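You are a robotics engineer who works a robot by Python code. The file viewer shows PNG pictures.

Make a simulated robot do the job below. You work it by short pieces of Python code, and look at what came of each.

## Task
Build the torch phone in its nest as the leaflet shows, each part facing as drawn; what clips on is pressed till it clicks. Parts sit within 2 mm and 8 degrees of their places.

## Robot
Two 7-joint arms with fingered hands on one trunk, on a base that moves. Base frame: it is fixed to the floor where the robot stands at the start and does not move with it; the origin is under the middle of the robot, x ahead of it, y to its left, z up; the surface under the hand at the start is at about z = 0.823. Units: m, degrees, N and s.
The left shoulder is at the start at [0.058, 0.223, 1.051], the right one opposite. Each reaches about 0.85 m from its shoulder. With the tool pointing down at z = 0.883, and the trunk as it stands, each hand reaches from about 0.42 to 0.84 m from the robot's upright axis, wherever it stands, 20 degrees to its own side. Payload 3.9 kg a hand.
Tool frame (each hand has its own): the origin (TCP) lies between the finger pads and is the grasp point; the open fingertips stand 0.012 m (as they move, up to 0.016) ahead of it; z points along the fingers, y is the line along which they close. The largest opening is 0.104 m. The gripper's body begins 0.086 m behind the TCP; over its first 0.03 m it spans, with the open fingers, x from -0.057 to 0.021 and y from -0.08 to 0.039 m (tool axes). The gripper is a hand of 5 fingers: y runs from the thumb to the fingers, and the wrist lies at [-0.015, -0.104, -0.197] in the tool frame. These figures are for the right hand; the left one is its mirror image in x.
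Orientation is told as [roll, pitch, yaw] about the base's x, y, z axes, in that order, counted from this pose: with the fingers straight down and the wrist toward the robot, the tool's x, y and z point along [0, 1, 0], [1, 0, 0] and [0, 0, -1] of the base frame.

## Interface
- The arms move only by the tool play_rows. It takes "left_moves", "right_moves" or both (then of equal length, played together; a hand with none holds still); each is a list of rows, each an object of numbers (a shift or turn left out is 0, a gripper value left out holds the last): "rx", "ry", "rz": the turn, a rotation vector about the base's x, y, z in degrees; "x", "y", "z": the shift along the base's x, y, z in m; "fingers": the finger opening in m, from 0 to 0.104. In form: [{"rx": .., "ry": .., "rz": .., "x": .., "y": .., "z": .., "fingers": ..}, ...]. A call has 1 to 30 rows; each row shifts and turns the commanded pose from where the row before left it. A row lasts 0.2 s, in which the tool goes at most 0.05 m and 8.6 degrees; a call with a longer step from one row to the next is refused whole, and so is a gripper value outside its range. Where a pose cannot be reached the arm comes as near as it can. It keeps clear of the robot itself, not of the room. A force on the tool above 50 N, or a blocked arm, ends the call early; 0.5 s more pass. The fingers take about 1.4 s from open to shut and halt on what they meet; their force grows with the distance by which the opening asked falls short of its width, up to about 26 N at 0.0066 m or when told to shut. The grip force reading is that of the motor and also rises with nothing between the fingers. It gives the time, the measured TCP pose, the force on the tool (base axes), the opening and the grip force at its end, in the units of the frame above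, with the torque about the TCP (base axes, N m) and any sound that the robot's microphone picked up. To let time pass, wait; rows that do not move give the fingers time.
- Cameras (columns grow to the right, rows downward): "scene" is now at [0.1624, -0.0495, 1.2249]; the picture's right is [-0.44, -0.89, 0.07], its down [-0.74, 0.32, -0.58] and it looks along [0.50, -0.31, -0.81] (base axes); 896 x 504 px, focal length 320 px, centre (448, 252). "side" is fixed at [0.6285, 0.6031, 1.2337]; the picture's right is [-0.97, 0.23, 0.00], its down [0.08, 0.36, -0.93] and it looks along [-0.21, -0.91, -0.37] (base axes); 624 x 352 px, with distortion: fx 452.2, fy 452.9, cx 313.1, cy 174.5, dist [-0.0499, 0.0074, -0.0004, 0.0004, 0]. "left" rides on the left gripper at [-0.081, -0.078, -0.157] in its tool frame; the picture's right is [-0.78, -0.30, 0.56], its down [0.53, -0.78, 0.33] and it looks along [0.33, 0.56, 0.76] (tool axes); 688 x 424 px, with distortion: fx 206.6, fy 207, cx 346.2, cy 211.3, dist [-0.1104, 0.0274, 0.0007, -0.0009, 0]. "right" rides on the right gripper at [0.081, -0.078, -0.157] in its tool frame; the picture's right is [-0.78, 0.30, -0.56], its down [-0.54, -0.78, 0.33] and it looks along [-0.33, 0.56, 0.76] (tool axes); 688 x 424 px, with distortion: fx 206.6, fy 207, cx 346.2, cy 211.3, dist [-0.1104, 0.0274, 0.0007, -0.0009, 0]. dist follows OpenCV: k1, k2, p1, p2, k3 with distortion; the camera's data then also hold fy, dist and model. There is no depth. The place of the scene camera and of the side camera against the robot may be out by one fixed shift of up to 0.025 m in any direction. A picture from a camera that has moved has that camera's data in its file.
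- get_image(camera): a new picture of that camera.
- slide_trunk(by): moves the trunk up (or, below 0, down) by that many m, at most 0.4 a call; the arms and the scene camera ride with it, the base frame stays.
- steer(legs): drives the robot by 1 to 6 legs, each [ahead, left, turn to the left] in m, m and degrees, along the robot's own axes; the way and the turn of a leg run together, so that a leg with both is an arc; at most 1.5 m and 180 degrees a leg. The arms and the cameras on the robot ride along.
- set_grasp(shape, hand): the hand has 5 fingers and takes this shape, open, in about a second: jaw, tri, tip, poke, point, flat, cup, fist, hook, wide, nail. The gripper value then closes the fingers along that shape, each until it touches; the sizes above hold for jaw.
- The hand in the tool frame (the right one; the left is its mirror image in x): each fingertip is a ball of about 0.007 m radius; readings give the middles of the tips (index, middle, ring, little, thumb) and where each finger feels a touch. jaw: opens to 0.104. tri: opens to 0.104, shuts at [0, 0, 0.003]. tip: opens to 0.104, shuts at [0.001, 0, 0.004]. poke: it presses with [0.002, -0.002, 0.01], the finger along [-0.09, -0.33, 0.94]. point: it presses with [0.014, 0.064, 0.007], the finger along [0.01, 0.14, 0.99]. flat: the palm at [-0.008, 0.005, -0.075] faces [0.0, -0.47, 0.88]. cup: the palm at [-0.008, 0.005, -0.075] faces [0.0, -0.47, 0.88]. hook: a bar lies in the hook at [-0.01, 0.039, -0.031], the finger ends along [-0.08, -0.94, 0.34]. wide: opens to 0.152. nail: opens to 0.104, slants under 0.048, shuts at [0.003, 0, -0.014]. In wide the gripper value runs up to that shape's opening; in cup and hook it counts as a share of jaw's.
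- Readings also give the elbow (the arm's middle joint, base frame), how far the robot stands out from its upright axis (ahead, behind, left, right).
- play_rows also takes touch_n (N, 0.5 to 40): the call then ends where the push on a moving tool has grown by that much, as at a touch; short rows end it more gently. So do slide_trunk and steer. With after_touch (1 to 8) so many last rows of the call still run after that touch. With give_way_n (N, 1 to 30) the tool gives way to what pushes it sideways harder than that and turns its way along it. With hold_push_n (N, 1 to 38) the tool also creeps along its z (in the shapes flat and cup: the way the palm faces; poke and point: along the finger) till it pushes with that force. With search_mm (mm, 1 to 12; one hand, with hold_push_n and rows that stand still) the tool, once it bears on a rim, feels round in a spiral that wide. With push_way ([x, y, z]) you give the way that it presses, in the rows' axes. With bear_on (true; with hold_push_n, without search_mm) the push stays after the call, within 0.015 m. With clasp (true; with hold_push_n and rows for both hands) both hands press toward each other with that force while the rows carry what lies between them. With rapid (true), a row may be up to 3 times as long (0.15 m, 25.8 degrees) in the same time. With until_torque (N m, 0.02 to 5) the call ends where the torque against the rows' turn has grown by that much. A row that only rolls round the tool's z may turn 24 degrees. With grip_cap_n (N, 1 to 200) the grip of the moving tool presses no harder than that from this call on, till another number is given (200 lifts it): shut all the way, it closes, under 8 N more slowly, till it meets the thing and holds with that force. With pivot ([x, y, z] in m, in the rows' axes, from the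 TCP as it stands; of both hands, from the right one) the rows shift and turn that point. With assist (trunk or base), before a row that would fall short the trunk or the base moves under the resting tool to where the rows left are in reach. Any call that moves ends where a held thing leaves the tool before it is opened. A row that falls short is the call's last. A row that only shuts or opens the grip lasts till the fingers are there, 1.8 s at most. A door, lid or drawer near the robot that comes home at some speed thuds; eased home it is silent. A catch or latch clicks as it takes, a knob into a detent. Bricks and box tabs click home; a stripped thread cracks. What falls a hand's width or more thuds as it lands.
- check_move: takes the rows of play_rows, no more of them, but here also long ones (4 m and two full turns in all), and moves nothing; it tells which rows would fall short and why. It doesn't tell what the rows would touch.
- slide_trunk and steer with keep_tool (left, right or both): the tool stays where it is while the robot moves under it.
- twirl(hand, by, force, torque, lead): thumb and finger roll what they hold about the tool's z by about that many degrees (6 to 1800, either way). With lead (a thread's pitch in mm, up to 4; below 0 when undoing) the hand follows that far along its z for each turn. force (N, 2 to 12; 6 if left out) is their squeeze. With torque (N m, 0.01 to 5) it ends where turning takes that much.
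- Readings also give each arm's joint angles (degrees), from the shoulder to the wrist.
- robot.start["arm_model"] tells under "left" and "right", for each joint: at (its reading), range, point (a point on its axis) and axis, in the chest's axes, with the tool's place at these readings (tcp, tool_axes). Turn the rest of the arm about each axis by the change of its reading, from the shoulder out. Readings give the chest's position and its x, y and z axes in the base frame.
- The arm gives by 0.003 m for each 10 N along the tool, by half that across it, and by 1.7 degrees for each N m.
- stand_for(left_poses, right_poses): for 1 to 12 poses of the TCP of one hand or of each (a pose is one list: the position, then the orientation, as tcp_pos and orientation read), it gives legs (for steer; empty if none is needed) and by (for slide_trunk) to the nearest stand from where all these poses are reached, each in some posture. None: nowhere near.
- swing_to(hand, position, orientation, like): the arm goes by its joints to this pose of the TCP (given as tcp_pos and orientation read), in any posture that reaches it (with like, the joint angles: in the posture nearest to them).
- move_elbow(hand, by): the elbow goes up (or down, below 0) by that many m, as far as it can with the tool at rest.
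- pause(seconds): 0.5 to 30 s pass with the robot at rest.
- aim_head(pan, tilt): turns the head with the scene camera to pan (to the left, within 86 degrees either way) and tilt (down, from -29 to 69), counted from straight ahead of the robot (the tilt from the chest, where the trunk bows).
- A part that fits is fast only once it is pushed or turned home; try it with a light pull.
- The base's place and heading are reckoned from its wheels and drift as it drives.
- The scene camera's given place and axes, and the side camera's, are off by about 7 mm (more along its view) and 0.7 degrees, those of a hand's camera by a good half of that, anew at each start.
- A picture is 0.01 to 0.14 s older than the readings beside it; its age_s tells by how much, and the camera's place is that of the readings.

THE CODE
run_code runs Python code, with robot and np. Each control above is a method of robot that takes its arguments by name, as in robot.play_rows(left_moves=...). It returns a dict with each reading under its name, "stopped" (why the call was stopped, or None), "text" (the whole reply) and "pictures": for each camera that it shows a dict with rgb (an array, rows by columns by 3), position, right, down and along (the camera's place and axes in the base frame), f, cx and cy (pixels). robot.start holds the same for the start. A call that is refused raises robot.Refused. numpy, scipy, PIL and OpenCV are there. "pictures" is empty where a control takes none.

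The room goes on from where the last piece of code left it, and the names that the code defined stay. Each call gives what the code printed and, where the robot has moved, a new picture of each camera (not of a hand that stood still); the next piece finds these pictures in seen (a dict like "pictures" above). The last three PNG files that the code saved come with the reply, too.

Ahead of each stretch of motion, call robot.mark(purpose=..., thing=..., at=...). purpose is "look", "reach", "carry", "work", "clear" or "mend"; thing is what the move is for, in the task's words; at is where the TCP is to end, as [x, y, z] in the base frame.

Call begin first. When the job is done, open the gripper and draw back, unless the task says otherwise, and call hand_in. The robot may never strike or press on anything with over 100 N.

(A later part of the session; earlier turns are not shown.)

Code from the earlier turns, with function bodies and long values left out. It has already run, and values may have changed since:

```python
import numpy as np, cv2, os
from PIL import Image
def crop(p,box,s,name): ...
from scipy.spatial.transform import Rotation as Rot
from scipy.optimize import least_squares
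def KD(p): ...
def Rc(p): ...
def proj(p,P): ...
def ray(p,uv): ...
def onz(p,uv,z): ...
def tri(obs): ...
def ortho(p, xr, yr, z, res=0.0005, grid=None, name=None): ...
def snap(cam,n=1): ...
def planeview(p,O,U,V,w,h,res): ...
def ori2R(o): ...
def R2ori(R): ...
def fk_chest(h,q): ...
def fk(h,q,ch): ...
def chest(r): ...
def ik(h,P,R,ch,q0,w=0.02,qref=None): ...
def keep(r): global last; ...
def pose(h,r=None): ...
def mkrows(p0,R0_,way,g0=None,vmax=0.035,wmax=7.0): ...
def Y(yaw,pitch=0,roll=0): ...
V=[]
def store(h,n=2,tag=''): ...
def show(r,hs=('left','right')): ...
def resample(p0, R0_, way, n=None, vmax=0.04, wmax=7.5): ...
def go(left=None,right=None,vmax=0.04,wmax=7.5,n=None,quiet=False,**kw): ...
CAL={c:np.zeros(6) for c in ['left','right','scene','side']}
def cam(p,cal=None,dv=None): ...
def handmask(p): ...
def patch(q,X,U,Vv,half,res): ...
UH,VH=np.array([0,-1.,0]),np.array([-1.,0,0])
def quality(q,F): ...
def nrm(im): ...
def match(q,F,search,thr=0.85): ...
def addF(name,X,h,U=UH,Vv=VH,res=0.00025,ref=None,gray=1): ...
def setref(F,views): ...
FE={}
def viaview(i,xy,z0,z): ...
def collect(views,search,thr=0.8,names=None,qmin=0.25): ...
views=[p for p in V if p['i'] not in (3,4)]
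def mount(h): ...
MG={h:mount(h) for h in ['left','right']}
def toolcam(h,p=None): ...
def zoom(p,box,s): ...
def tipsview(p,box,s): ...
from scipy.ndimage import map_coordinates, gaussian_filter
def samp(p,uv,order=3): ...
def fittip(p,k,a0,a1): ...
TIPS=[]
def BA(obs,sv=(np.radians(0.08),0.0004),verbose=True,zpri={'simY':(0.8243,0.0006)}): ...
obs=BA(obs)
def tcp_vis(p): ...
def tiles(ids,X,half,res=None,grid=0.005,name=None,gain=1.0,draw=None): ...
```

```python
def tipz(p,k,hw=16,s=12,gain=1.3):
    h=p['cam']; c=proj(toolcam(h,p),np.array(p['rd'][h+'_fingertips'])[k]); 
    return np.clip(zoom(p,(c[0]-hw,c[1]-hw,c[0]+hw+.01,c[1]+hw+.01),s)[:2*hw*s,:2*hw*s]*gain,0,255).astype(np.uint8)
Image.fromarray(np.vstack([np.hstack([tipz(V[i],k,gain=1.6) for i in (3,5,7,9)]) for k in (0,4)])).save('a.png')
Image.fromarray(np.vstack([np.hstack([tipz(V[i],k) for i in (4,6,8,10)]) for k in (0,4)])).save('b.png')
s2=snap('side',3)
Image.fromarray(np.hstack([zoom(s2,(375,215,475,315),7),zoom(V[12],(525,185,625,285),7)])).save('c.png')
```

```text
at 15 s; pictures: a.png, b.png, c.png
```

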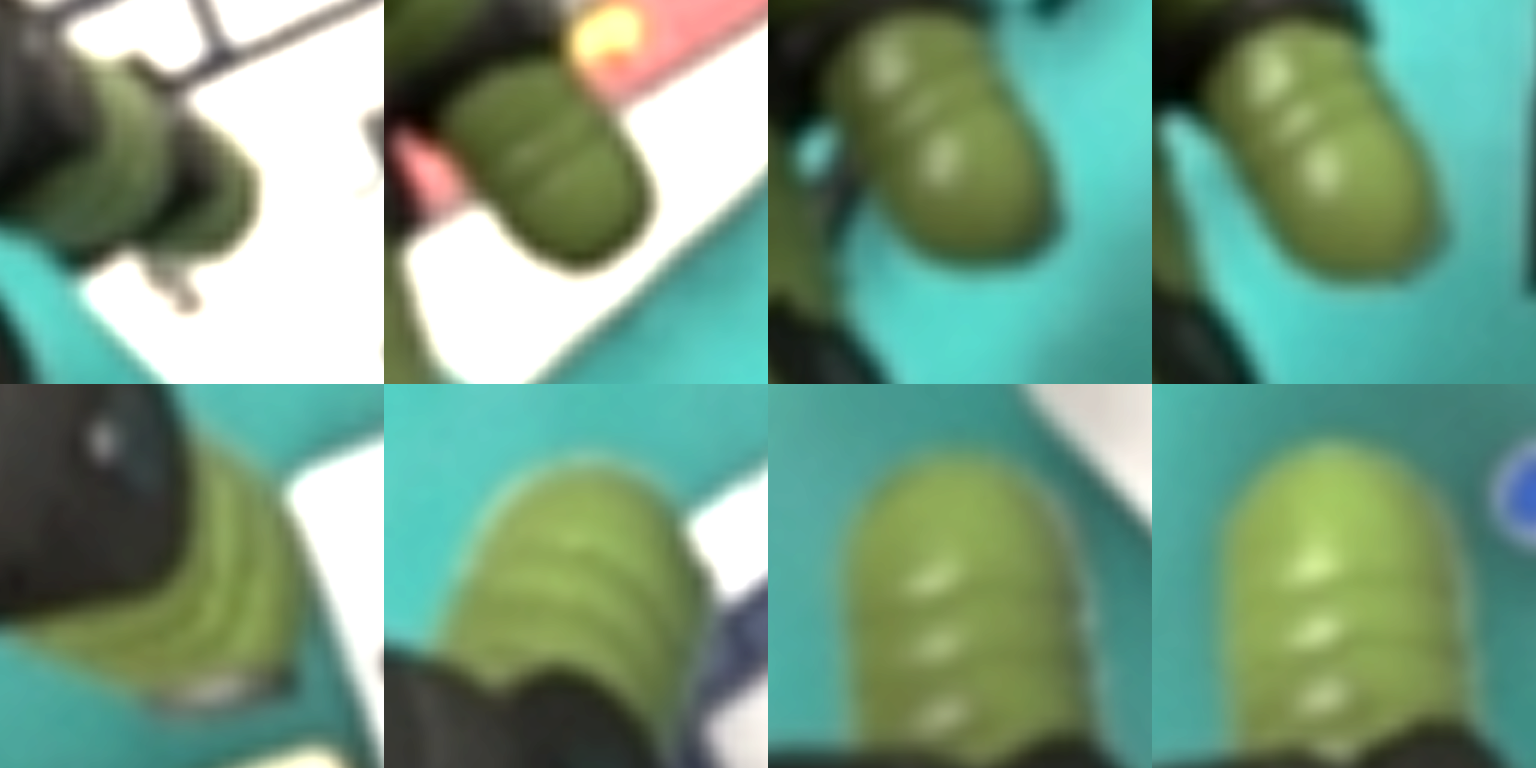

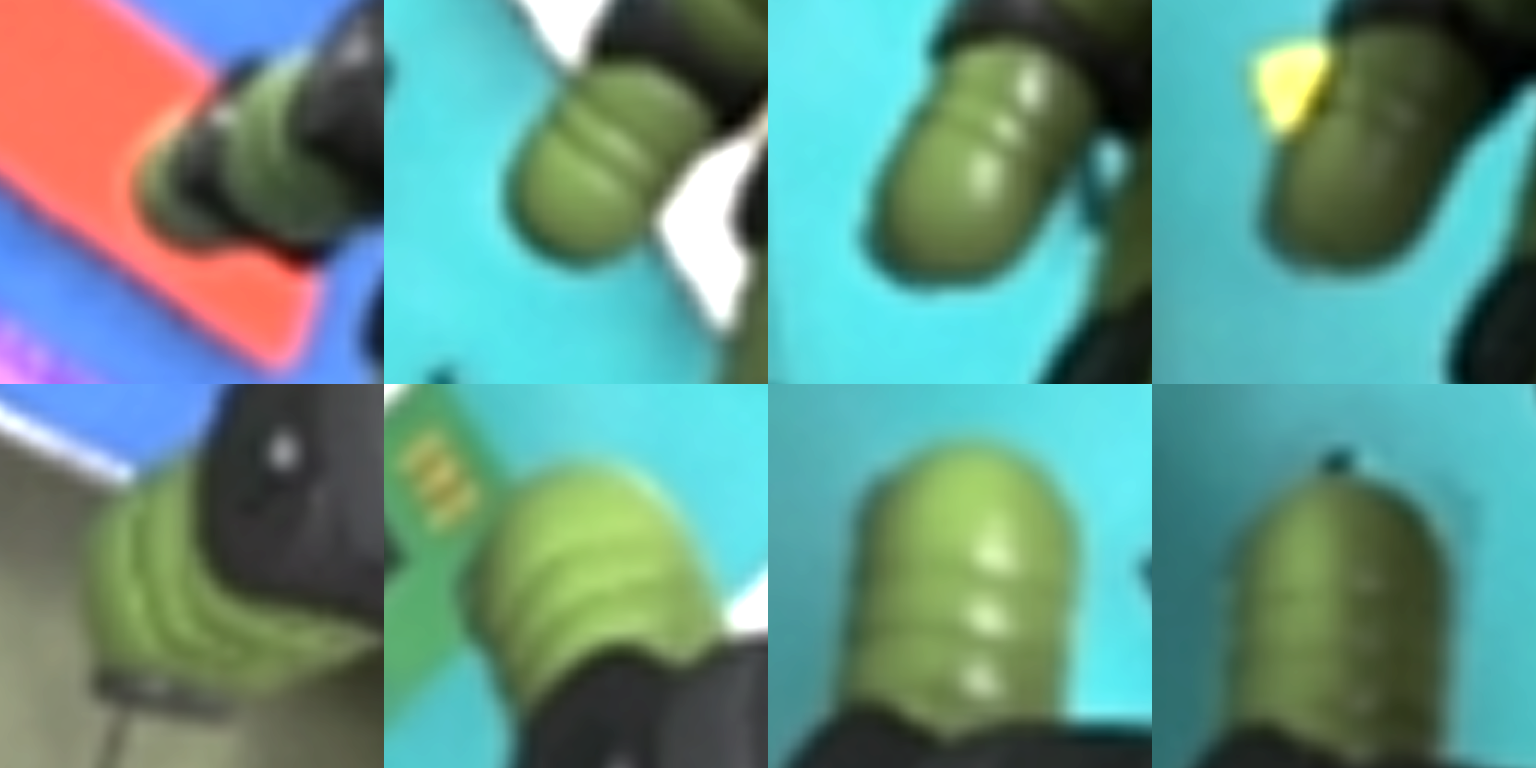

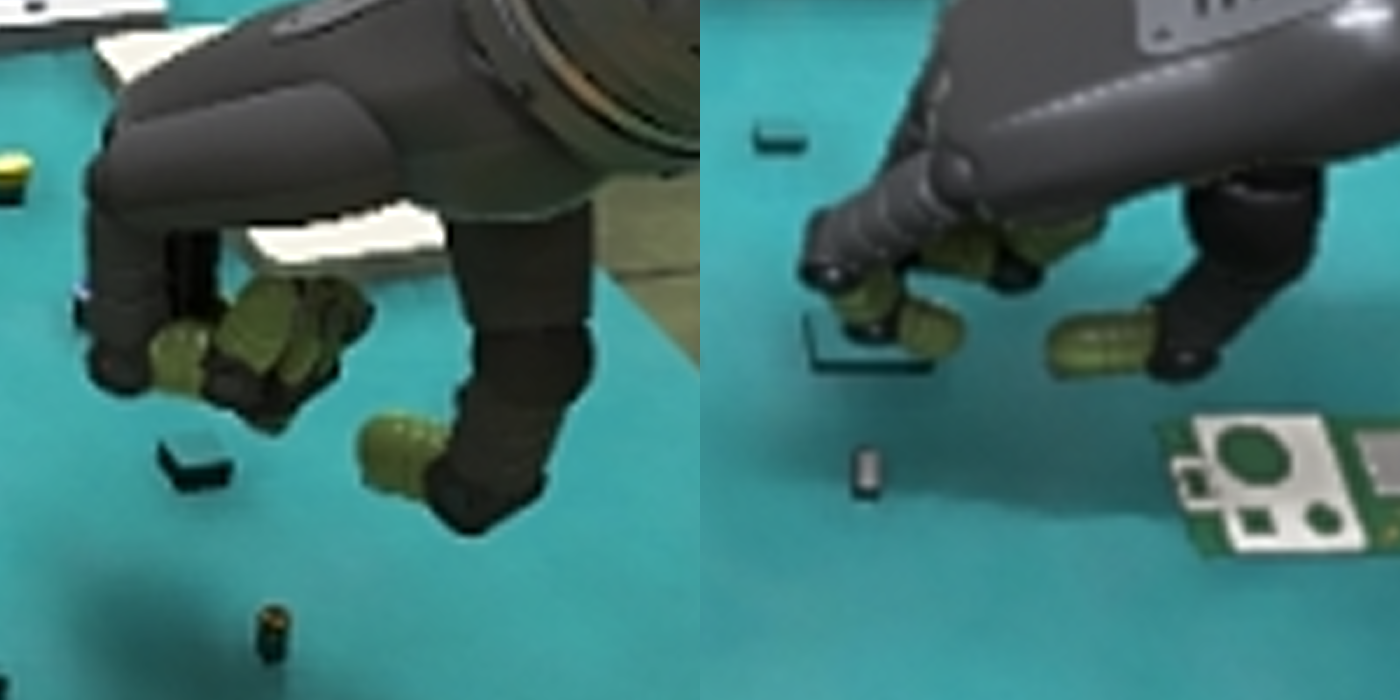

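```python
def rz(a): a=np.radians(a); return np.array([[np.cos(a),-np.sin(a),0],[np.sin(a),np.cos(a),0],[0,0,1]])
def rect(c,lx,ly,yaw=0,R=None):
    R=rz(yaw) if R is None else R
    return np.array(c,float)+np.array([[1,1,0],[-1,1,0],[-1,-1,0],[1,-1,0]])*[lx/2,ly/2,0]@R.T
def circ(c,r,n=16,R=None):
    a=np.arange(n)*2*np.pi/n; r=r/np.sqrt(np.sin(2*np.pi/n)*n/(2*np.pi))
    P=np.c_[np.cos(a),np.sin(a),0*a]*r
    return np.array(c,float)+(P if R is None else P@R.T)
def prism(top,h,lab,camp,up=(0,0,1),each=True):
    up=np.array(up,float); bot=top-up*h; L=[]; n=len(top); c=top.mean(0)
    if not each: L.append((lab+'s',np.vstack([top,bot]),None))
    else:
        for i in range(n):
            j=(i+1)%n; m=(top[i]+top[j])/2; nn=np.cross(top[j]-top[i],up); nn*=np.sign(nn@(m-c))
            if nn@(camp-m)>0: L.append((lab+'s%d'%i,np.array([top[i],top[j],bot[j],bot[i]]),None))
    return L+[(lab,top,None)]
def pocket(top,d,lab):
    return [(lab+'w',top,None),(lab+'f',top-[0,0,d],top)]
SS=3
def cover(uv,gx,gy):
    hull=cv2.convexHull(uv.astype(np.float32),returnPoints=False)[:,0]; P=uv[hull]; c=P.mean(0)
    m=np.full(gx.shape,1e9,np.float32)
    for i in range(len(P)):
        a,b=P[i],P[(i+1)%len(P)]; n=np.array([b[1]-a[1],a[0]-b[0]]); l=np.hypot(*n)
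        if l<1e-9: continue
        n/=l; n*=np.sign(n@(c-a)); m=np.minimum(m,(gx-a[0])*n[0]+(gy-a[1])*n[1])
    return np.clip(m*SS+0.5,0,1)
BLUR={'left':0.85,'right':0.7,'scene':0.55,'side':0.55}
def fingermask(q,box,dil=2):
    x0,y0,x1,y1=box; im=q['rgbf'][y0:y1,x0:x1]; R,G,B=im[...,0],im[...,1],im[...,2]
    m=((G>1.25*B)&(G>1.02*R)&(R>1.05*B)).astype(np.uint8)
    m=cv2.morphologyEx(m,cv2.MORPH_OPEN,np.ones((3,3),np.uint8))
    return cv2.dilate(m,cv2.getStructuringElement(cv2.MORPH_ELLIPSE,(2*dil+1,2*dil+1)))>0
def fitmodel(qs,model,p0,free,roi,pad=3,name=None,maskf=None,prior=None,bgdeg=1,verbose=True,zs=None):
    """qs cameras; model(params,q)->layers; roi(params)->3D points whose hull (padded) is used"""
    data=[]
    for q in qs:
        uv=proj(q,roi(p0)); x0,y0=np.floor(uv.min(0)-pad-4).astype(int); x1,y1=np.ceil(uv.max(0)+pad+5).astype(int)
        x0=max(x0,0);y0=max(y0,0);x1=min(x1,q['rgb'].shape[1]);y1=min(y1,q['rgb'].shape[0])
        gx,gy=np.meshgrid(x0+(np.arange((x1-x0)*SS)-(SS-1)/2)/SS,y0+(np.arange((y1-y0)*SS)-(SS-1)/2)/SS); gx=gx.astype(np.float32);gy=gy.astype(np.float32)
        m=cover(uv,gx,gy)[1::SS,1::SS]>0.5
        if pad>0: m=cv2.dilate(m.astype(np.uint8),cv2.getStructuringElement(cv2.MORPH_ELLIPSE,(2*pad+1,2*pad+1)))>0
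        if maskf is not None: m&=~maskf(q,(x0,y0,x1,y1))
        data.append((q,(x0,y0,x1,y1),gx,gy,m,q['rgbf'][y0:y1,x0:x1]))
    def rend(p,d):
        q,box,gx,gy,m,I=d; C={'bg':np.ones(gx.shape,np.float32)}
        for lab,poly,clip in model(p,q):
            c=cover(proj(q,poly),gx,gy)
            if clip is not None: c=np.minimum(c,cover(proj(q,clip),gx,gy))
            for k in C: C[k]=C[k]*(1-c)
            C[lab]=C.get(lab,0)+c
        sg=p.get('blur',1.0)*BLUR[q['cam']]*SS
        B={k:cv2.GaussianBlur(v.astype(np.float32),(0,0),sg)[1::SS,1::SS] for k,v in C.items()}
        X=(gx[1::SS,1::SS]-gx.mean())/np.ptp(gx)*2; Yy=(gy[1::SS,1::SS]-gy.mean())/np.ptp(gy)*2
        cols=list(B.values())
        if bgdeg>=1: cols+=[B['bg']*X,B['bg']*Yy]
        if bgdeg>=2: cols+=[B['bg']*X*X,B['bg']*Yy*Yy,B['bg']*X*Yy]
        A=np.stack(cols,-1).astype(float); Am=A[m]; mu=I[m].mean(0)
        pr=np.zeros((A.shape[-1],3)); pr[:len(B)]=mu
        co=np.linalg.solve(Am.T@Am+0.02*np.eye(A.shape[-1]),Am.T@I[m]+0.02*pr)
        return A@co
    sc_=np.array([1.0 if k.startswith(('yaw','tilt')) else (0.1 if k=='blur' else 0.0003) for k in free])
    def par(x): p=dict(p0); p.update({k:p0[k]+v*s for k,v,s in zip(free,x,sc_)}); return p
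    def f(x):
        p=par(x); r=[((rend(p,d)-d[5])[d[4]]).ravel()/6 for d in data]
        if prior: r.append(np.array([(p[k]-v[0])/v[1]*2 for k,v in prior.items()]))
        return np.concatenate(r)
    def jac(x):
        return np.stack([(f(x+e*0.15)-f(x-e*0.15))/0.3 for e in np.eye(len(x))],1)
    s=least_squares(f,np.zeros(len(free)),jac,loss='soft_l1',f_scale=2.0,max_nfev=25,xtol=1e-3,ftol=1e-4,x_scale=1.0)
    p=par(s.x); sd_=np.sqrt(np.diag(np.linalg.pinv(s.jac.T@s.jac))*np.mean(s.fun**2))*sc_*2.5
    if verbose: print(' '.join('%s=%.2f(%.2f)'%((k,p[k],e) if k.startswith(('yaw','tilt','blur')) else (k,p[k]*1e3,e*1e3)) for k,e in zip(free,sd_)),'rms %.1f'%(6*np.sqrt(np.mean(s.fun**2))))
    if name:
        ims=[]
        for d in data:
            z=zs or max(2,int(330/max(d[5].shape[:2]))); Rn=rend(p,d); Rn[~d[4]]*=0.35
            g=min(2.2,235/np.percentile(d[5][d[4]],99))
            a=np.clip(cv2.resize(d[5],None,fx=z,fy=z,interpolation=cv2.INTER_CUBIC)*g,0,255).astype(np.uint8).copy(); b=np.clip(cv2.resize(Rn,None,fx=z,fy=z,interpolation=cv2.INTER_CUBIC)*g,0,255).astype(np.uint8)
            for lab,poly,clip in model(p,d[0]):
                if lab[-1] in 's0123f': continue
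                u=(proj(d[0],poly)-d[1][:2]+0.5)*z-0.5; cv2.polylines(a,[np.round(u*16).astype(np.int32)],True,(255,0,0),1,cv2.LINE_AA,4)
            ims.append(np.vstack([a,b]))
        H=max(i.shape[0] for i in ims); Image.fromarray(np.hstack([np.pad(i,((0,H-i.shape[0]),(0,4),(0,0))) for i in ims])).save(name)
    return p
ZT=0.8235
def cs(*ids): return [cam(V[i]) for i in ids]
def m_ear(p,q):
    c=np.array([p['x'],p['y'],p['z']])
    return prism(rect(c,p['lx'],p['ly'],p['yaw']),p['h'],'b',q['position'])+[('g',rect(c+[0,0,.0002],p['gx'],p['gy'],p['yaw']),None)]
EAR=fitmodel(cs(10,8,7,6,5),m_ear,dict(x=.3107,y=-.4173,z=.8265,lx=.014,ly=.006,h=.003,yaw=-8,gx=.01,gy=.004,blur=1.),['x','y','z','lx','ly','h','yaw','gx','gy','blur'],lambda p:rect([p['x'],p['y'],p['z']-.001],.018,.012,p['yaw']),name='a.png')
def m_mic(p,q):
    c=np.array([p['x'],p['y'],p['z']])
    return prism(rect(c-[0,0,p['h']],p['w'],p['w'],0),p['hr'],'r',q['position'])+prism(circ(c,p['r']),p['h'],'b',q['position'],each=False)+[('g',circ(c+[0,0,.0002],p['r2']),None)]
MIC=fitmodel(cs(11,9,7,12),m_mic,dict(x=.370,y=.1142,z=.8345,r=.0029,r2=.0017,h=.0036,w=.004,hr=.0075,blur=1.),['x','y','z','r','r2','h','w','hr','blur'],lambda p:np.vstack([circ([p['x'],p['y'],p['z']],.003),circ([p['x'],p['y'],ZT],.003)]),pad=2,name='b.png')
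def m_pk(p,q): return pocket(circ([p['x'],p['y'],p['z']],p['r']),p['d'],'p')
PMIC=fitmodel(cs(7,9,10,8,5,6),m_pk,dict(x=.316,y=-.2885,z=.837,r=.0034,d=.003,blur=1.),['x','y','z','r','d'],lambda p:rect([p['x'],p['y'],p['z']],.016,.0095),pad=0,name='c.png')
```

```text
x=310.98(0.03) y=-416.92(0.02) z=827.69(0.05) lx=14.24(0.12) ly=6.72(0.10) h=3.39(0.17) yaw=-10.10(0.31) gx=11.93(0.13) gy=4.89(0.11) blur=1.10(0.03) rms 5.3
x=370.18(0.09) y=114.09(0.08) z=834.46(0.22) r=2.06(0.14) r2=1.64(0.37) h=2.44(0.34) w=4.37(0.10) hr=9.09(0.29) blur=1.09(0.07) rms 5.7
x=315.99(0.09) y=-288.61(0.10) z=836.08(0.24) r=3.36(0.10) d=2.76(0.73) rms 5.3
at 15 s; pictures: a.png, b.png, c.png
```

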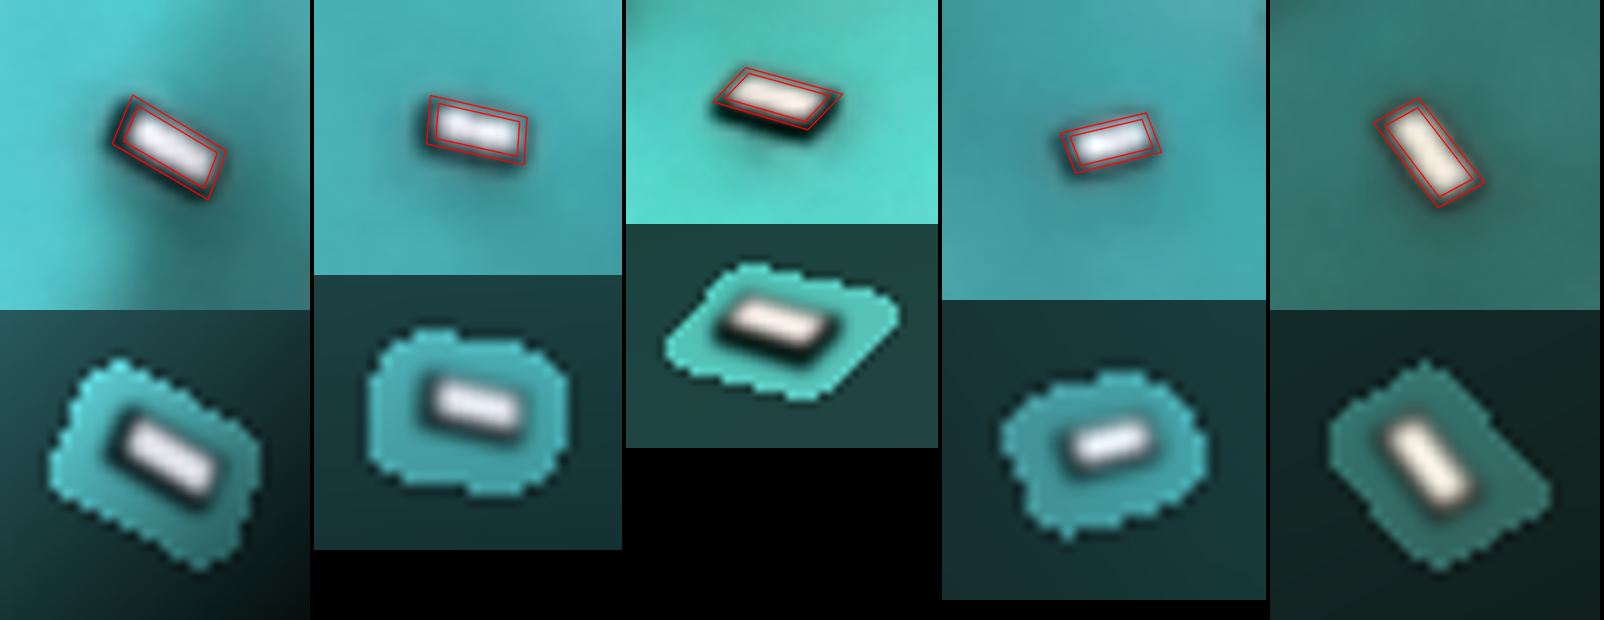

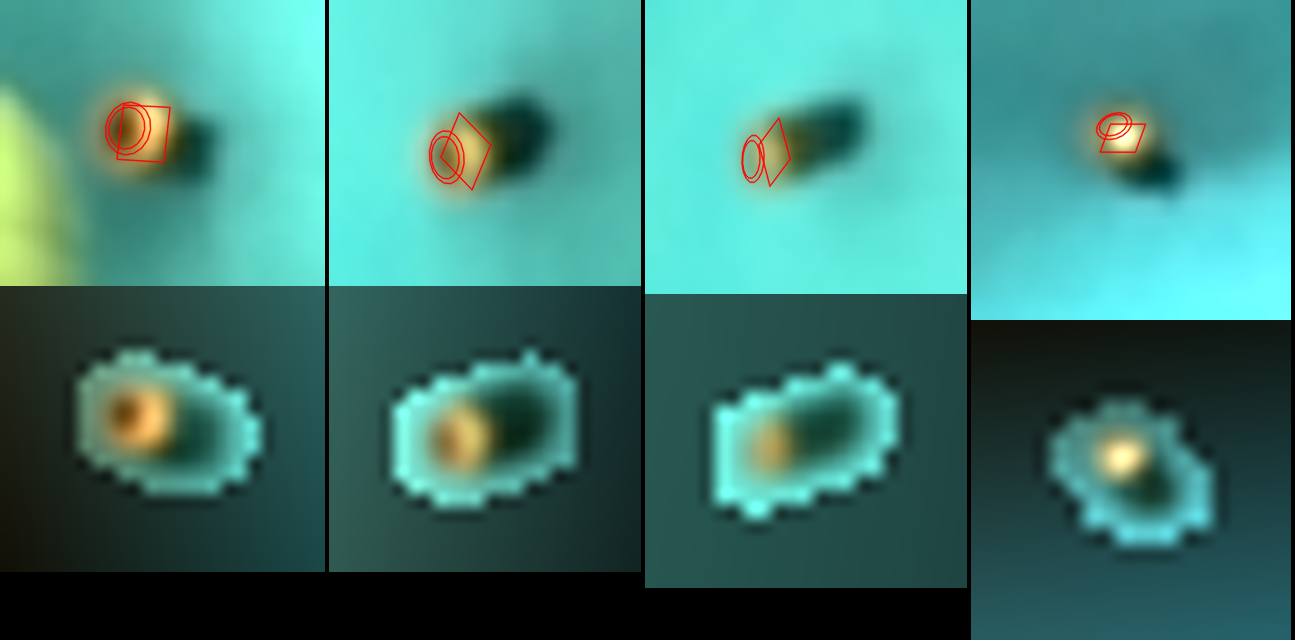

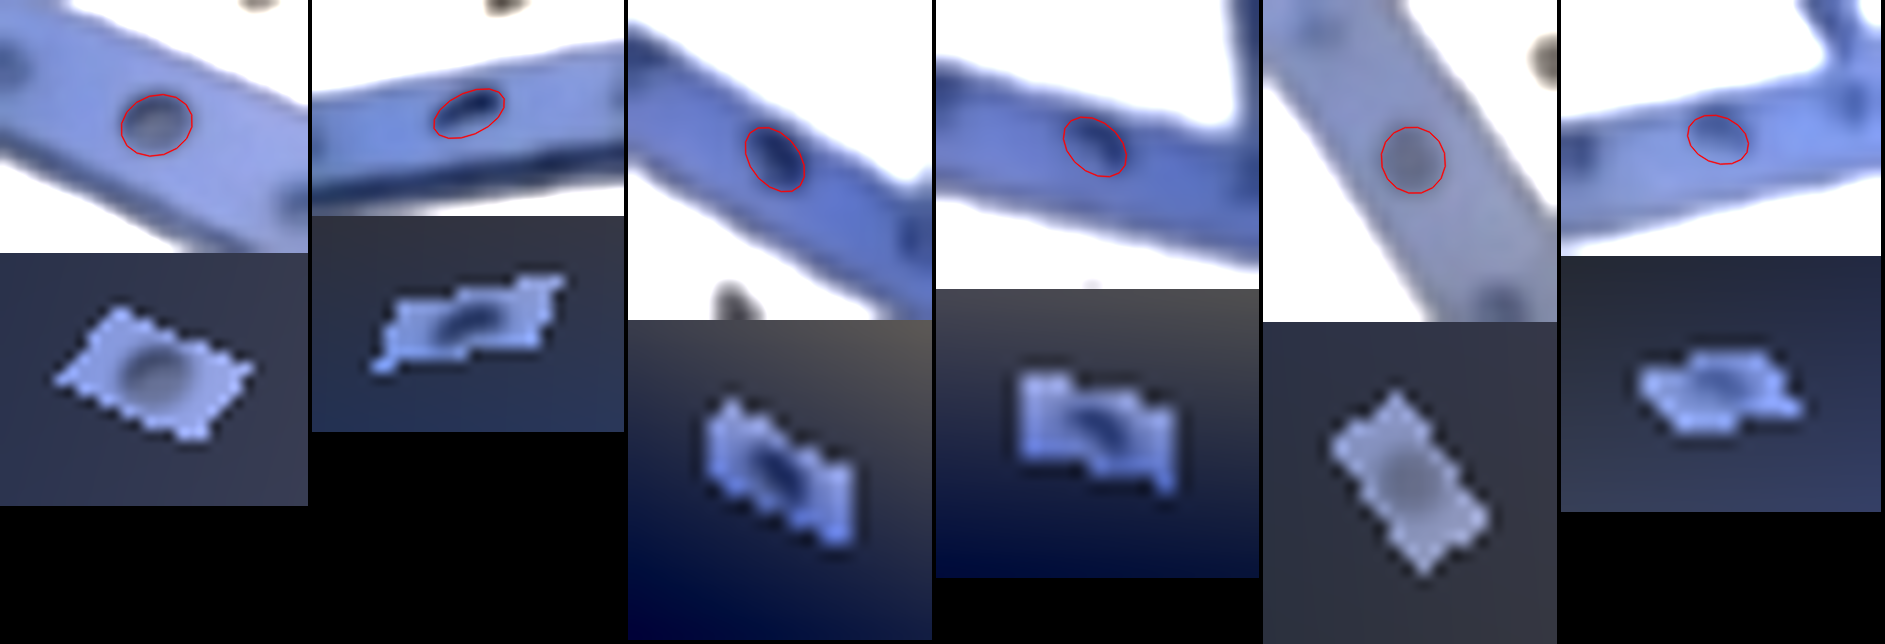

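```python
GAM=2.2
def fitmodel(qs,model,p0,free,roi,pad=3,name=None,maskf=None,prior=None,bgdeg=1,verbose=True,zs=None,gam=None):
    gam=gam or GAM
    data=[]
    for q in qs:
        uv=proj(q,roi(p0)); x0,y0=np.floor(uv.min(0)-pad-4).astype(int); x1,y1=np.ceil(uv.max(0)+pad+5).astype(int)
        x0=max(x0,0);y0=max(y0,0);x1=min(x1,q['rgb'].shape[1]);y1=min(y1,q['rgb'].shape[0])
        gx,gy=np.meshgrid(x0+(np.arange((x1-x0)*SS)-(SS-1)/2)/SS,y0+(np.arange((y1-y0)*SS)-(SS-1)/2)/SS); gx=gx.astype(np.float32);gy=gy.astype(np.float32)
        m=cover(uv,gx,gy)[1::SS,1::SS]>0.5
        if pad>0: m=cv2.dilate(m.astype(np.uint8),cv2.getStructuringElement(cv2.MORPH_ELLIPSE,(2*pad+1,2*pad+1)))>0
        if maskf is not None: m&=~maskf(q,(x0,y0,x1,y1))
        I=q['rgbf'][y0:y1,x0:x1]; L=(I/255.)**gam; W=255/gam*(np.maximum(I,45)/255.)**(1-gam)
        data.append((q,(x0,y0,x1,y1),gx,gy,m,I,L,W))
    def rend(p,d):
        q,box,gx,gy,m,I,L,W=d; C={'bg':np.ones(gx.shape,np.float32)}
        for lab,poly,clip in model(p,q):
            c=cover(proj(q,poly),gx,gy)
            if clip is not None: c=np.minimum(c,cover(proj(q,clip),gx,gy))
            for k in C: C[k]=C[k]*(1-c)
            C[lab]=C.get(lab,0)+c
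        sg=p.get('blur',1.0)*BLUR[q['cam']]*SS
        B={k:cv2.GaussianBlur(v.astype(np.float32),(0,0),sg)[1::SS,1::SS] for k,v in C.items()}
        X=(gx[1::SS,1::SS]-gx.mean())/np.ptp(gx)*2; Yy=(gy[1::SS,1::SS]-gy.mean())/np.ptp(gy)*2
        cols=list(B.values())
        if bgdeg>=1: cols+=[B['bg']*X,B['bg']*Yy]
        if bgdeg>=2: cols+=[B['bg']*X*X,B['bg']*Yy*Yy,B['bg']*X*Yy]
        A=np.stack(cols,-1).astype(float); Am=A[m]; n=A.shape[-1]; co=np.zeros((n,3))
        for ch in range(3):
            w=W[m][:,ch]; Aw=Am*w[:,None]; b=L[m][:,ch]*w; lam=0.003*np.median(w)**2; pr=np.zeros(n); pr[:len(B)]=np.median(L[m][:,ch])
            H=Aw.T@Aw+lam*np.eye(n); g=Aw.T@b+lam*pr; c=np.linalg.solve(H,g)
            neg=np.zeros(n); neg[:len(B)]=c[:len(B)]<0
            if neg.any(): c=np.linalg.solve(H+np.diag(neg*lam*1e5),g)
            co[:,ch]=c
        return A@co
    sc_=np.array([1.0 if k.startswith(('yaw','tilt')) else (0.1 if k=='blur' else 0.0003) for k in free])
    def par(x): p=dict(p0); p.update({k:p0[k]+v*s for k,v,s in zip(free,x,sc_)}); return p
    def f(x):
        p=par(x); r=[(((rend(p,d)-d[6])*d[7])[d[4]]).ravel()/6 for d in data]
        if prior: r.append(np.array([(p[k]-v[0])/v[1]*2 for k,v in prior.items()]))
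        return np.concatenate(r)
    def jac(x):
        return np.stack([(f(x+e*0.15)-f(x-e*0.15))/0.3 for e in np.eye(len(x))],1)
    s=least_squares(f,np.zeros(len(free)),jac,loss='soft_l1',f_scale=2.0,max_nfev=25,xtol=1e-3,ftol=1e-4,x_scale=1.0)
    p=par(s.x); sd_=np.sqrt(np.diag(np.linalg.pinv(s.jac.T@s.jac))*np.mean(s.fun**2))*sc_*2.5
    if verbose: print(' '.join('%s=%.2f(%.2f)'%((k,p[k],e) if k.startswith(('yaw','tilt','blur')) else (k,p[k]*1e3,e*1e3)) for k,e in zip(free,sd_)),'rms %.1f'%(6*np.sqrt(np.mean(s.fun**2))))
    p['rms']=6*np.sqrt(np.mean(s.fun**2))
    if name:
        ims=[]
        for d in data:
            z=zs or max(2,int((330 if len(data)>2 else 560)/max(d[5].shape[:2]))); Rn=255*np.clip(rend(p,d),0,1)**(1/gam); Rn[~d[4]]*=0.35
            g=min(2.2,235/np.percentile(d[5][d[4]],99))
            a=np.clip(cv2.resize(d[5],None,fx=z,fy=z,interpolation=cv2.INTER_CUBIC)*g,0,255).astype(np.uint8).copy(); b=np.clip(cv2.resize(Rn,None,fx=z,fy=z,interpolation=cv2.INTER_CUBIC)*g,0,255).astype(np.uint8)
            for lab,poly,clip in model(p,d[0]):
                if lab[-1] in 's0123456789f' : continue
                u=(proj(d[0],poly)-d[1][:2]+0.5)*z-0.5; cv2.polylines(a,[np.round(u*16).astype(np.int32)],True,(255,0,0),1,cv2.LINE_AA,4)
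            ims.append(np.vstack([a,b]))
        H=max(i.shape[0] for i in ims); Image.fromarray(np.hstack([np.pad(i,((0,H-i.shape[0]),(0,4),(0,0))) for i in ims])).save(name)
    return p
for g in (1.0,1.5,2.2):
    e=fitmodel(cs(10,8,7,6,5),m_ear,EAR,['x','y','z','lx','ly','h','yaw','gx','gy','blur'],lambda p:rect([p['x'],p['y'],p['z']-.001],.018,.012,p['yaw']),gam=g)
EAR=e
def m_mic(p,q):
    c=np.array([p['x'],p['y'],p['z']])
    return prism(rect(c-[0,0,p['h']],p['w'],p['w'],0),p['hr'],'r',q['position'],each=False)[:1]+prism(circ(c,p['r']),p['h'],'b',q['position'],each=False)+[('g',circ(c+[0,0,.0002],p['r2']),None)]
MIC=fitmodel(cs(11,9,7,12),m_mic,dict(x=.370,y=.1142,z=.8345,r=.0029,r2=.0017,h=.0036,w=.004,hr=.0075,blur=1.),['x','y','z','r','r2','h','w','hr','blur'],lambda p:np.vstack([circ([p['x'],p['y'],p['z']],.003),circ([p['x'],p['y'],ZT],.003)]),pad=2,name='b.png')
PMIC=fitmodel(cs(7,9,10,8,5,6),m_pk,PMIC,['x','y','z','r','d'],lambda p:rect([p['x'],p['y'],p['z']],.016,.0085),pad=0)
def m_rpk(p,q):
    top=rect([p['x'],p['y'],p['z']],p['lx'],p['ly'],p['yaw']); b=top-[0,0,p['d']]; L=[]
    for i in range(4):
        j=(i+1)%4; m=(top[i]+top[j])/2
        if (top.mean(0)-m)@(q['position']-m)>0: L.append(('w%d'%i,np.array([top[i],top[j],b[j],b[i]]),top))
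    return [('p',top,None)]+L
PEAR=fitmodel(cs(7,9,10,8,6),m_rpk,dict(x=.317,y=-.180,z=.8365,lx=.0155,ly=.0075,d=.003,yaw=-.5,blur=1.),['x','y','z','lx','ly','d','yaw'],lambda p:rect([p['x'],p['y'],p['z']],.024,.0105),pad=0,name='c.png')
```

```text
x=310.98(0.03) y=-416.93(0.02) z=827.78(0.04) lx=14.30(0.09) ly=6.84(0.08) h=3.51(0.13) yaw=-10.23(0.30) gx=11.75(0.07) gy=4.77(0.06) blur=1.03(0.02) rms 5.2
x=310.96(0.03) y=-416.93(0.02) z=827.90(0.04) lx=14.58(0.11) ly=7.03(0.08) h=3.99(0.12) yaw=-10.40(0.31) gx=11.20(0.06) gy=4.19(0.07) blur=0.99(0.02) rms 5.3
x=310.97(0.03) y=-416.94(0.02) z=827.98(0.04) lx=14.85(0.11) ly=7.38(0.08) h=4.36(0.11) yaw=-10.50(0.32) gx=10.55(0.07) gy=3.57(0.08) blur=0.93(0.02) rms 5.7
x=370.24(0.09) y=114.27(0.10) z=834.26(0.20) r=2.42(0.10) r2=2.30(0.17) h=1.37(0.41) w=4.98(0.11) hr=10.31(0.36) blur=0.96(0.06) rms 6.2
x=316.05(0.04) y=-288.67(0.05) z=836.40(0.07) r=3.65(0.04) d=4.28(0.19) rms 2.1
x=317.00(0.14) y=-180.80(0.11) z=836.04(0.18) lx=16.18(0.24) ly=8.22(0.29) d=4.23(0.33) yaw=-0.73(0.96) rms 5.1
at 15 s; pictures: b.png, c.png
```

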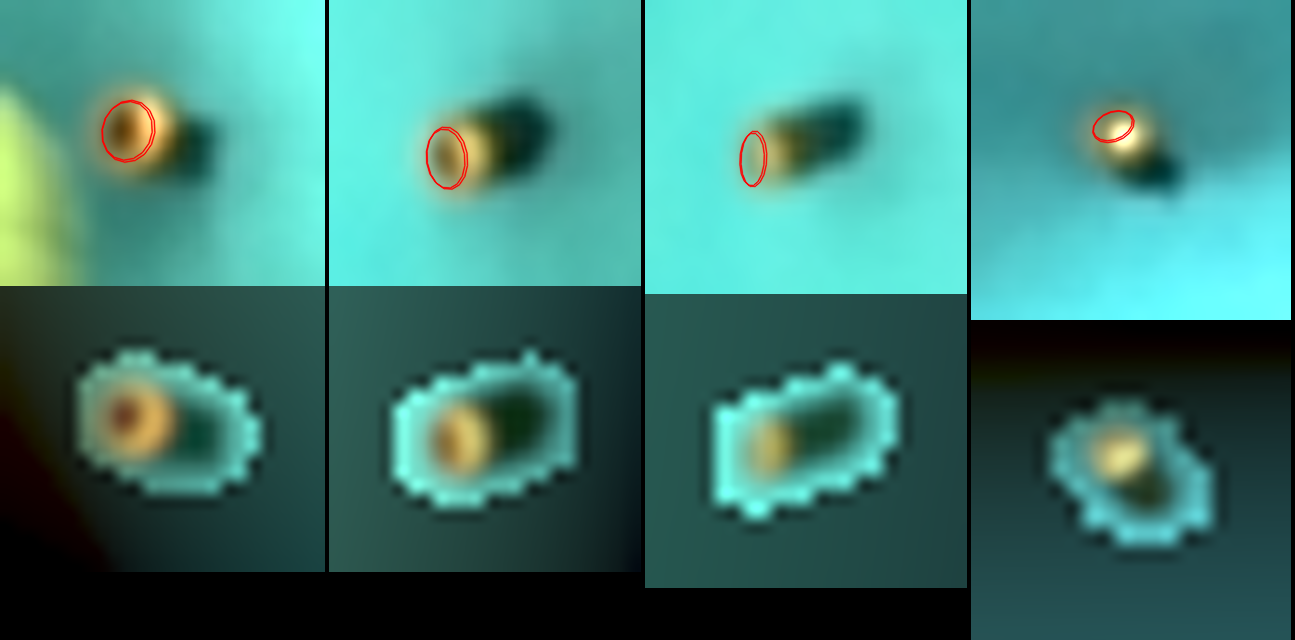

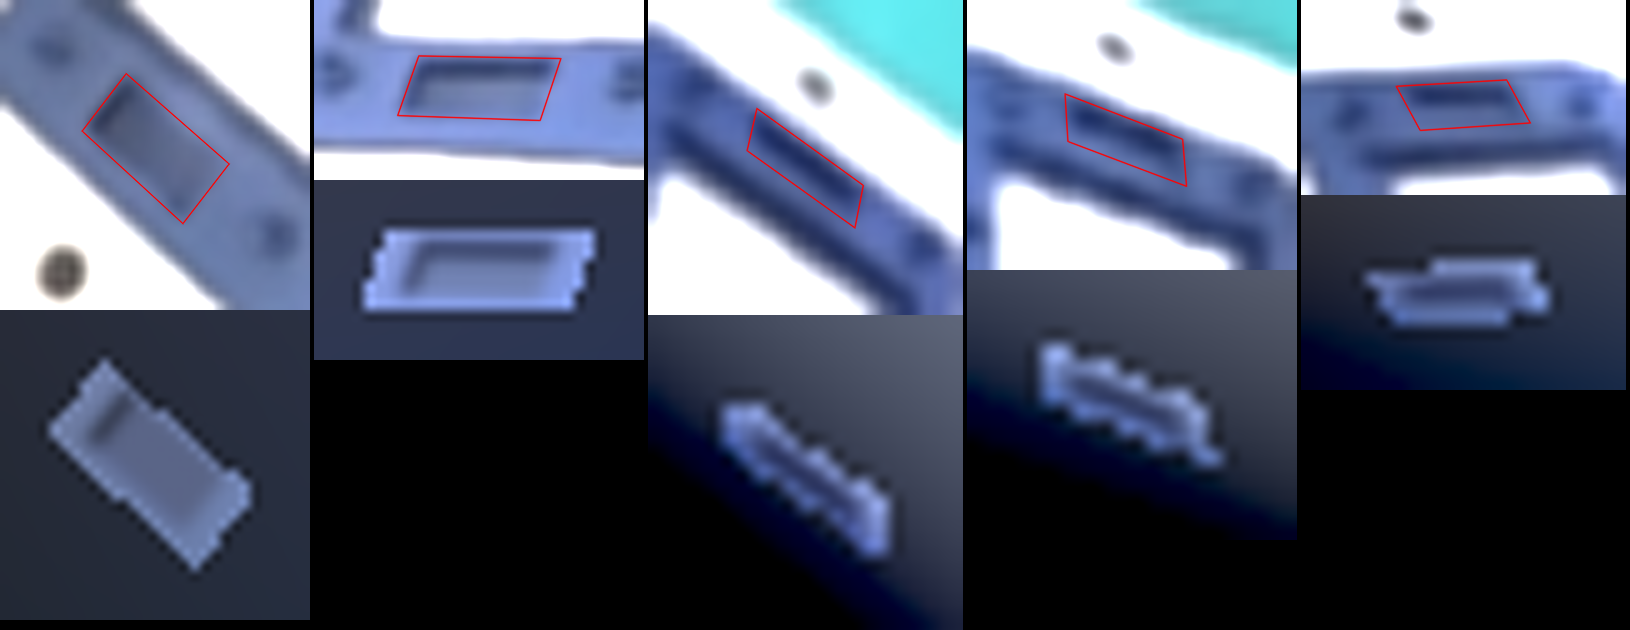

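```python
GAM=1.4
def m_mic(p,q):
    c=np.array([p['x'],p['y'],p['z']])
    return prism(rect(c-[0,0,p['h']],p['w'],p['w'],0),p['z']-p['h']-ZT,'r',q['position'],each=False)[:1]+prism(circ(c,p['r']),p['h'],'b',q['position'],each=False)+[('g',circ(c+[0,0,.0002],p['r2']),None)]
ZT=0.8237
MIC=fitmodel(cs(11,9,7,12),m_mic,dict(x=.370,y=.1142,z=.8345,r=.0029,r2=.0017,h=.004,w=.0042,blur=1.),['x','y','z','w'],lambda p:np.vstack([circ([p['x'],p['y'],p['z']],.003),circ([p['x'],p['y'],ZT],.003)]),pad=2)
def loc(p,search=0.004,verbose=True,names=None,thr=0.88):
    ob=[]
    for it in range(2):
        ob=collect([p],search if it==0 else 0.002,thr,names=[n for n in FE if 'T' in FE[n] and n in GOOD and (names is None or n in names)])
        if not ob: print('no features'); return p
        X=np.array([FE[o[0]]['X'] for o in ob]); uv=np.array([o[2] for o in ob])
        def f(x):
            r=((proj(cam(p,None,x),X)-uv)/0.1).ravel(); r=np.sign(r)*np.sqrt(2*1.5**2*(np.sqrt(1+(r/1.5)**2)-1))
            return np.r_[r,(x-p.get('dv0',np.zeros(6)))/p.get('sv',np.r_[[np.radians(.1)]*3,[.0006]*3])]
        s=least_squares(f,p.get('dv',np.zeros(6)),x_scale=1e-3); p['dv']=s.x
    e=np.linalg.norm(proj(cam(p),X)-uv,axis=1); p['ob']=ob
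    if verbose: print('view',p['i'],p['cam'],'n',len(e),'med %.2f max %.2f'%(np.median(e),e.max()),np.round(np.degrees(s.x[:3]),2),np.round(s.x[3:]*1e3,1),[o[0] for o in ob if not o[0].startswith('lf')])
    return p
cnt={n:sum(o[0]==n for o in obs) for n in FE}
GOOD={n for n in FE if cnt[n]>=3}
for n in GOOD: setref(FE[n],views)
PIN={'right':np.array([0.003,0.0005,-0.0065]),'left':np.array([-0.003,0.0005,-0.0065])}
def look(h,n=2,tag=''):
    p=loc(store(h,n,tag))
    if h!='scene':
        t,R=tcp_vis(p); print('  tcp',np.round(t,4),np.round(R2ori(R),2),'pinch',np.round(t+R@PIN[h],4),'vis-read',np.round((t-pose(h)[0])*1e3,1))
    return p
def rowsto(p,way,off=None,n=None,vmax=0.04,wmax=7.5):
    """rows from the visually found pose of picture p so that tool point off goes through way"""
    h=p['cam']; t,R=tcp_vis(p); off=PIN[h] if off is None else off
    return resample(t,R,[(np.array(w[0])-w[1]@off,)+tuple(w[1:]) for w in way],n,vmax,wmax)
def play(quiet=False,**kw):
    r=keep(robot.play_rows(**kw))
    if not quiet: show(r,[h for h in('left','right') if h+'_moves' in kw])
    return r
robot.mark(purpose='reach',thing='microphone and earpiece',at=[0.370,0.114,0.832])
L=rowsto(V[11],[((MIC['x'],MIC['y'],0.841),Y(-90))],n=5)
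Rr=rowsto(V[10],[((EAR['x'],EAR['y'],0.8315),Y(79.7))],n=5)
r=play(left_moves=L,right_moves=Rr)
pl=look('left');pr=look('right')
Image.fromarray(np.hstack([zoom(pl,(305,205,385,295),8),zoom(pr,(310,205,390,295),8)])).save('a.png')
```

```text
x=370.13(0.11) y=114.18(0.11) z=835.00(0.23) w=4.70(0.15) rms 8.0
t=16.6 stopped=None
 left pos [0.3728, 0.1172, 0.8346] ori [0.2, 0.2, -89.8] F [0.1, -0.8, -1.0] gap 0.0153 grip 0.1
 right pos [0.3127, -0.4189, 0.8262] ori [0.0, 0.0, 79.6] F [-0.3, 0.2, 0.1] gap 0.0173 grip 0.1
view 13 left n 6 med 0.06 max 0.13 [-0.16 -0.08  0.12] [ 0.6 -0.   0.7] ['covhole', 'led']
  tcp [0.374  0.115  0.8354] [ 3.100e-01  8.000e-02 -8.954e+01] pinch [0.3709 0.1145 0.8419] vis-read [ 1.2 -2.2  0.8]
view 14 right n 8 med 0.12 max 0.21 [ 0.07  0.08 -0.04] [ 0.  -0.2 -0.1] ['screwL', 'screwR', 'sd', 'brd1', 'brd2']
  tcp [ 0.3129 -0.418   0.8247] [ 1.400e-01 -4.000e-02  7.963e+01] pinch [ 0.31   -0.417   0.8312] vis-read [ 0.2  0.9 -1.5]
at 17 s; pictures: scene, right, left, side, a.png
```

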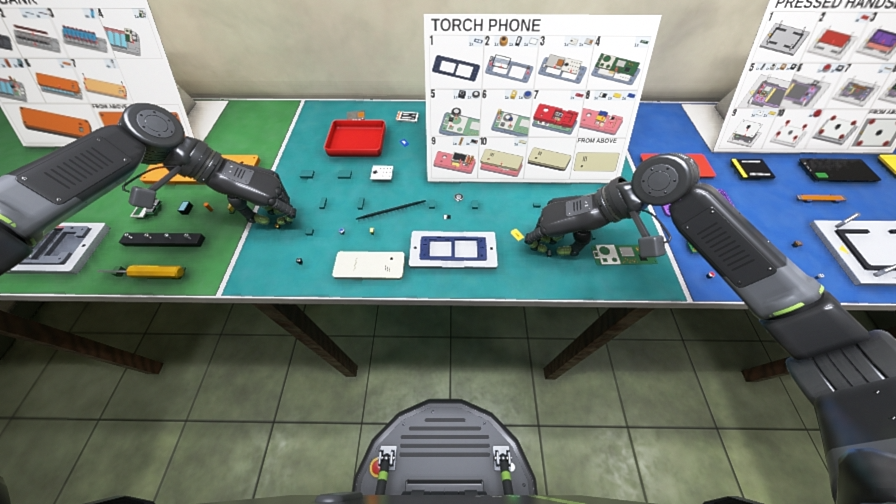

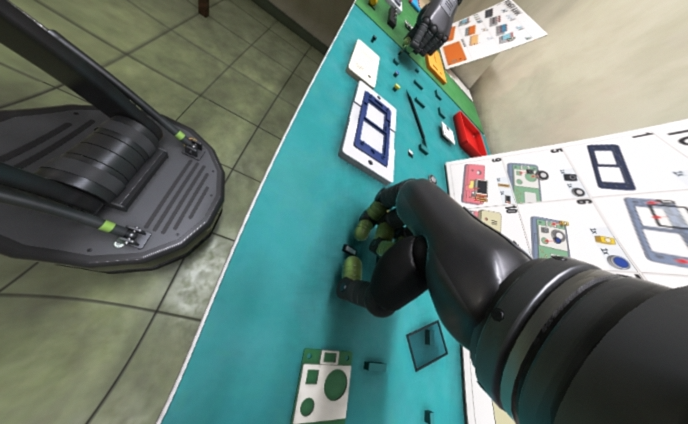

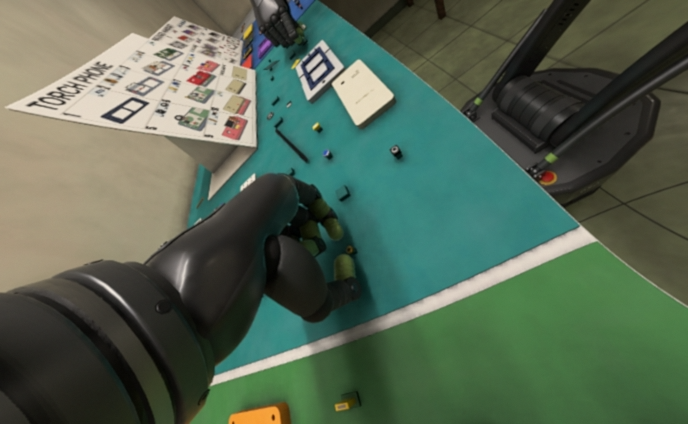

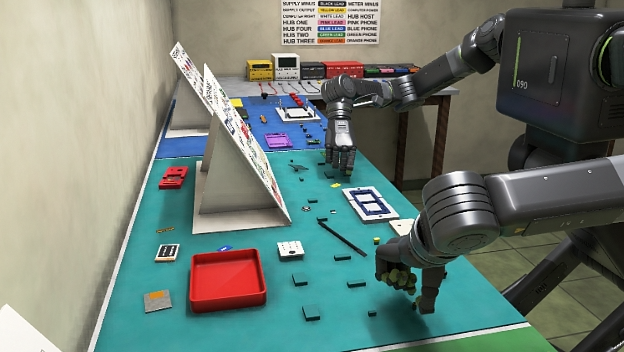

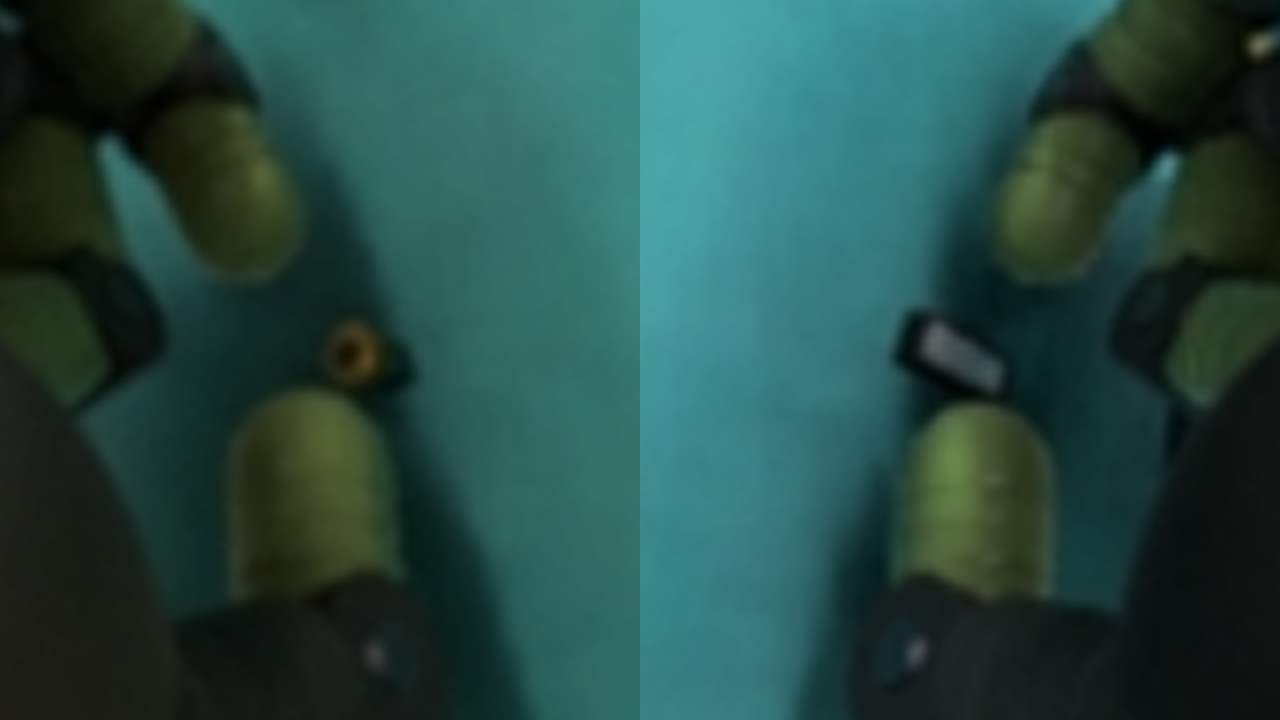

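```python
robot.mark(purpose='reach',thing='earpiece',at=[0.314,-0.418,0.817])
r=play(right_moves=[dict(x=0.001,z=-0.004),dict(),dict(),dict()],hold_push_n=3)
print(r['text'])
pr=look('right')
Image.fromarray(zoom(pr,(310,205,390,295),8)).save('a.png')
```

```text
t=17.7 stopped=None
 right pos [0.3144, -0.4178, 0.8165] ori [0.0, 0.0, 79.6] F [-1.0, -0.3, 1.0] gap 0.0175 grip 0.2
 right_touch: [[0.0075, 0.0121, -0.0065], -, -, -, -]
time_s: 17.7
left_tcp_pos: [0.3733, 0.1172, 0.8349]
left_orientation: [0.2, 0.2, -89.7]
left_force: [0.5, -0.9, 0.1]
left_mean force: [-0.07, -0.07, -0.07]
left_torque: [0.02, -0.01, 0.03]
left_finger_gap: 0.0153
left_gripper_force: 0.1
left_shape: nail
left_fingertips: [[-0.0027, 0.0151, -0.0126], [0.009, -0.0043, -0.0479], [0.0253, -0.0072, -0.0554], [0.0363, -0.0081, -0.0621], [-0.0035, -0.0157, -0.015]]
left_joint angles: [71.1, 55.7, -77.3, 69.4, 117.6, -74.3, -85.1]
left_elbow: [0.0887, 0.2665, 1.0858]
right_tcp_pos: [0.3144, -0.4178, 0.8165]
right_orientation: [0.0, 0.0, 79.6]
right_force: [-1.0, -0.3, 1.0]
right_mean force: [0.36, 0.31, -0.45]
right_torque: [0.01, -0.02, 0.01]
right_finger_gap: 0.0175
right_gripper_force: 0.2
right_shape: nail
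right_fingertips: [[0.0035, 0.0158, -0.0135], [-0.0091, -0.0036, -0.0469], [-0.0249, -0.0069, -0.056], [-0.0363, -0.008, -0.0618], [0.0022, -0.0161, -0.0152]]
right_touch: [[0.0075, 0.0121, -0.0065], -, -, -, -]
right_joint angles: [36.3, 47.3, -36.6, 100.1, 83.6, -74.5, -48.4]
right_elbow: [0.0479, -0.6725, 0.9715]
right joints allow a turn about the tool's z of: [120.0, -150.0]
trunk travel left (down, up): [-0.275, 0.116]
robot x, y, heading: [-0.1194, -0.2186, 0.1]
stands out: [0.557, 0.382, 0.551, 0.536]
chest position: [-0.1338, -0.2153, 1.1585]
chest axes: [[0.9986, 0.0033, -0.0525], [-0.0034, 1.0, -0.0004], [0.0525, 0.0006, 0.9986]]
head pan, tilt: [0.0, 55.0]
view 15 right n 6 med 0.08 max 0.19 [ 0.1   0.14 -0.04] [-1.2  1.2 -1.2] ['screwR', 'sd', 'brd1']
  tcp [ 0.3137 -0.4187  0.8165] [ 0.17 -0.09 79.64] pinch [ 0.3109 -0.4177  0.823 ] vis-read [-0.7 -0.9  0. ]
at 18 s; pictures: scene, right, side, a.png
```

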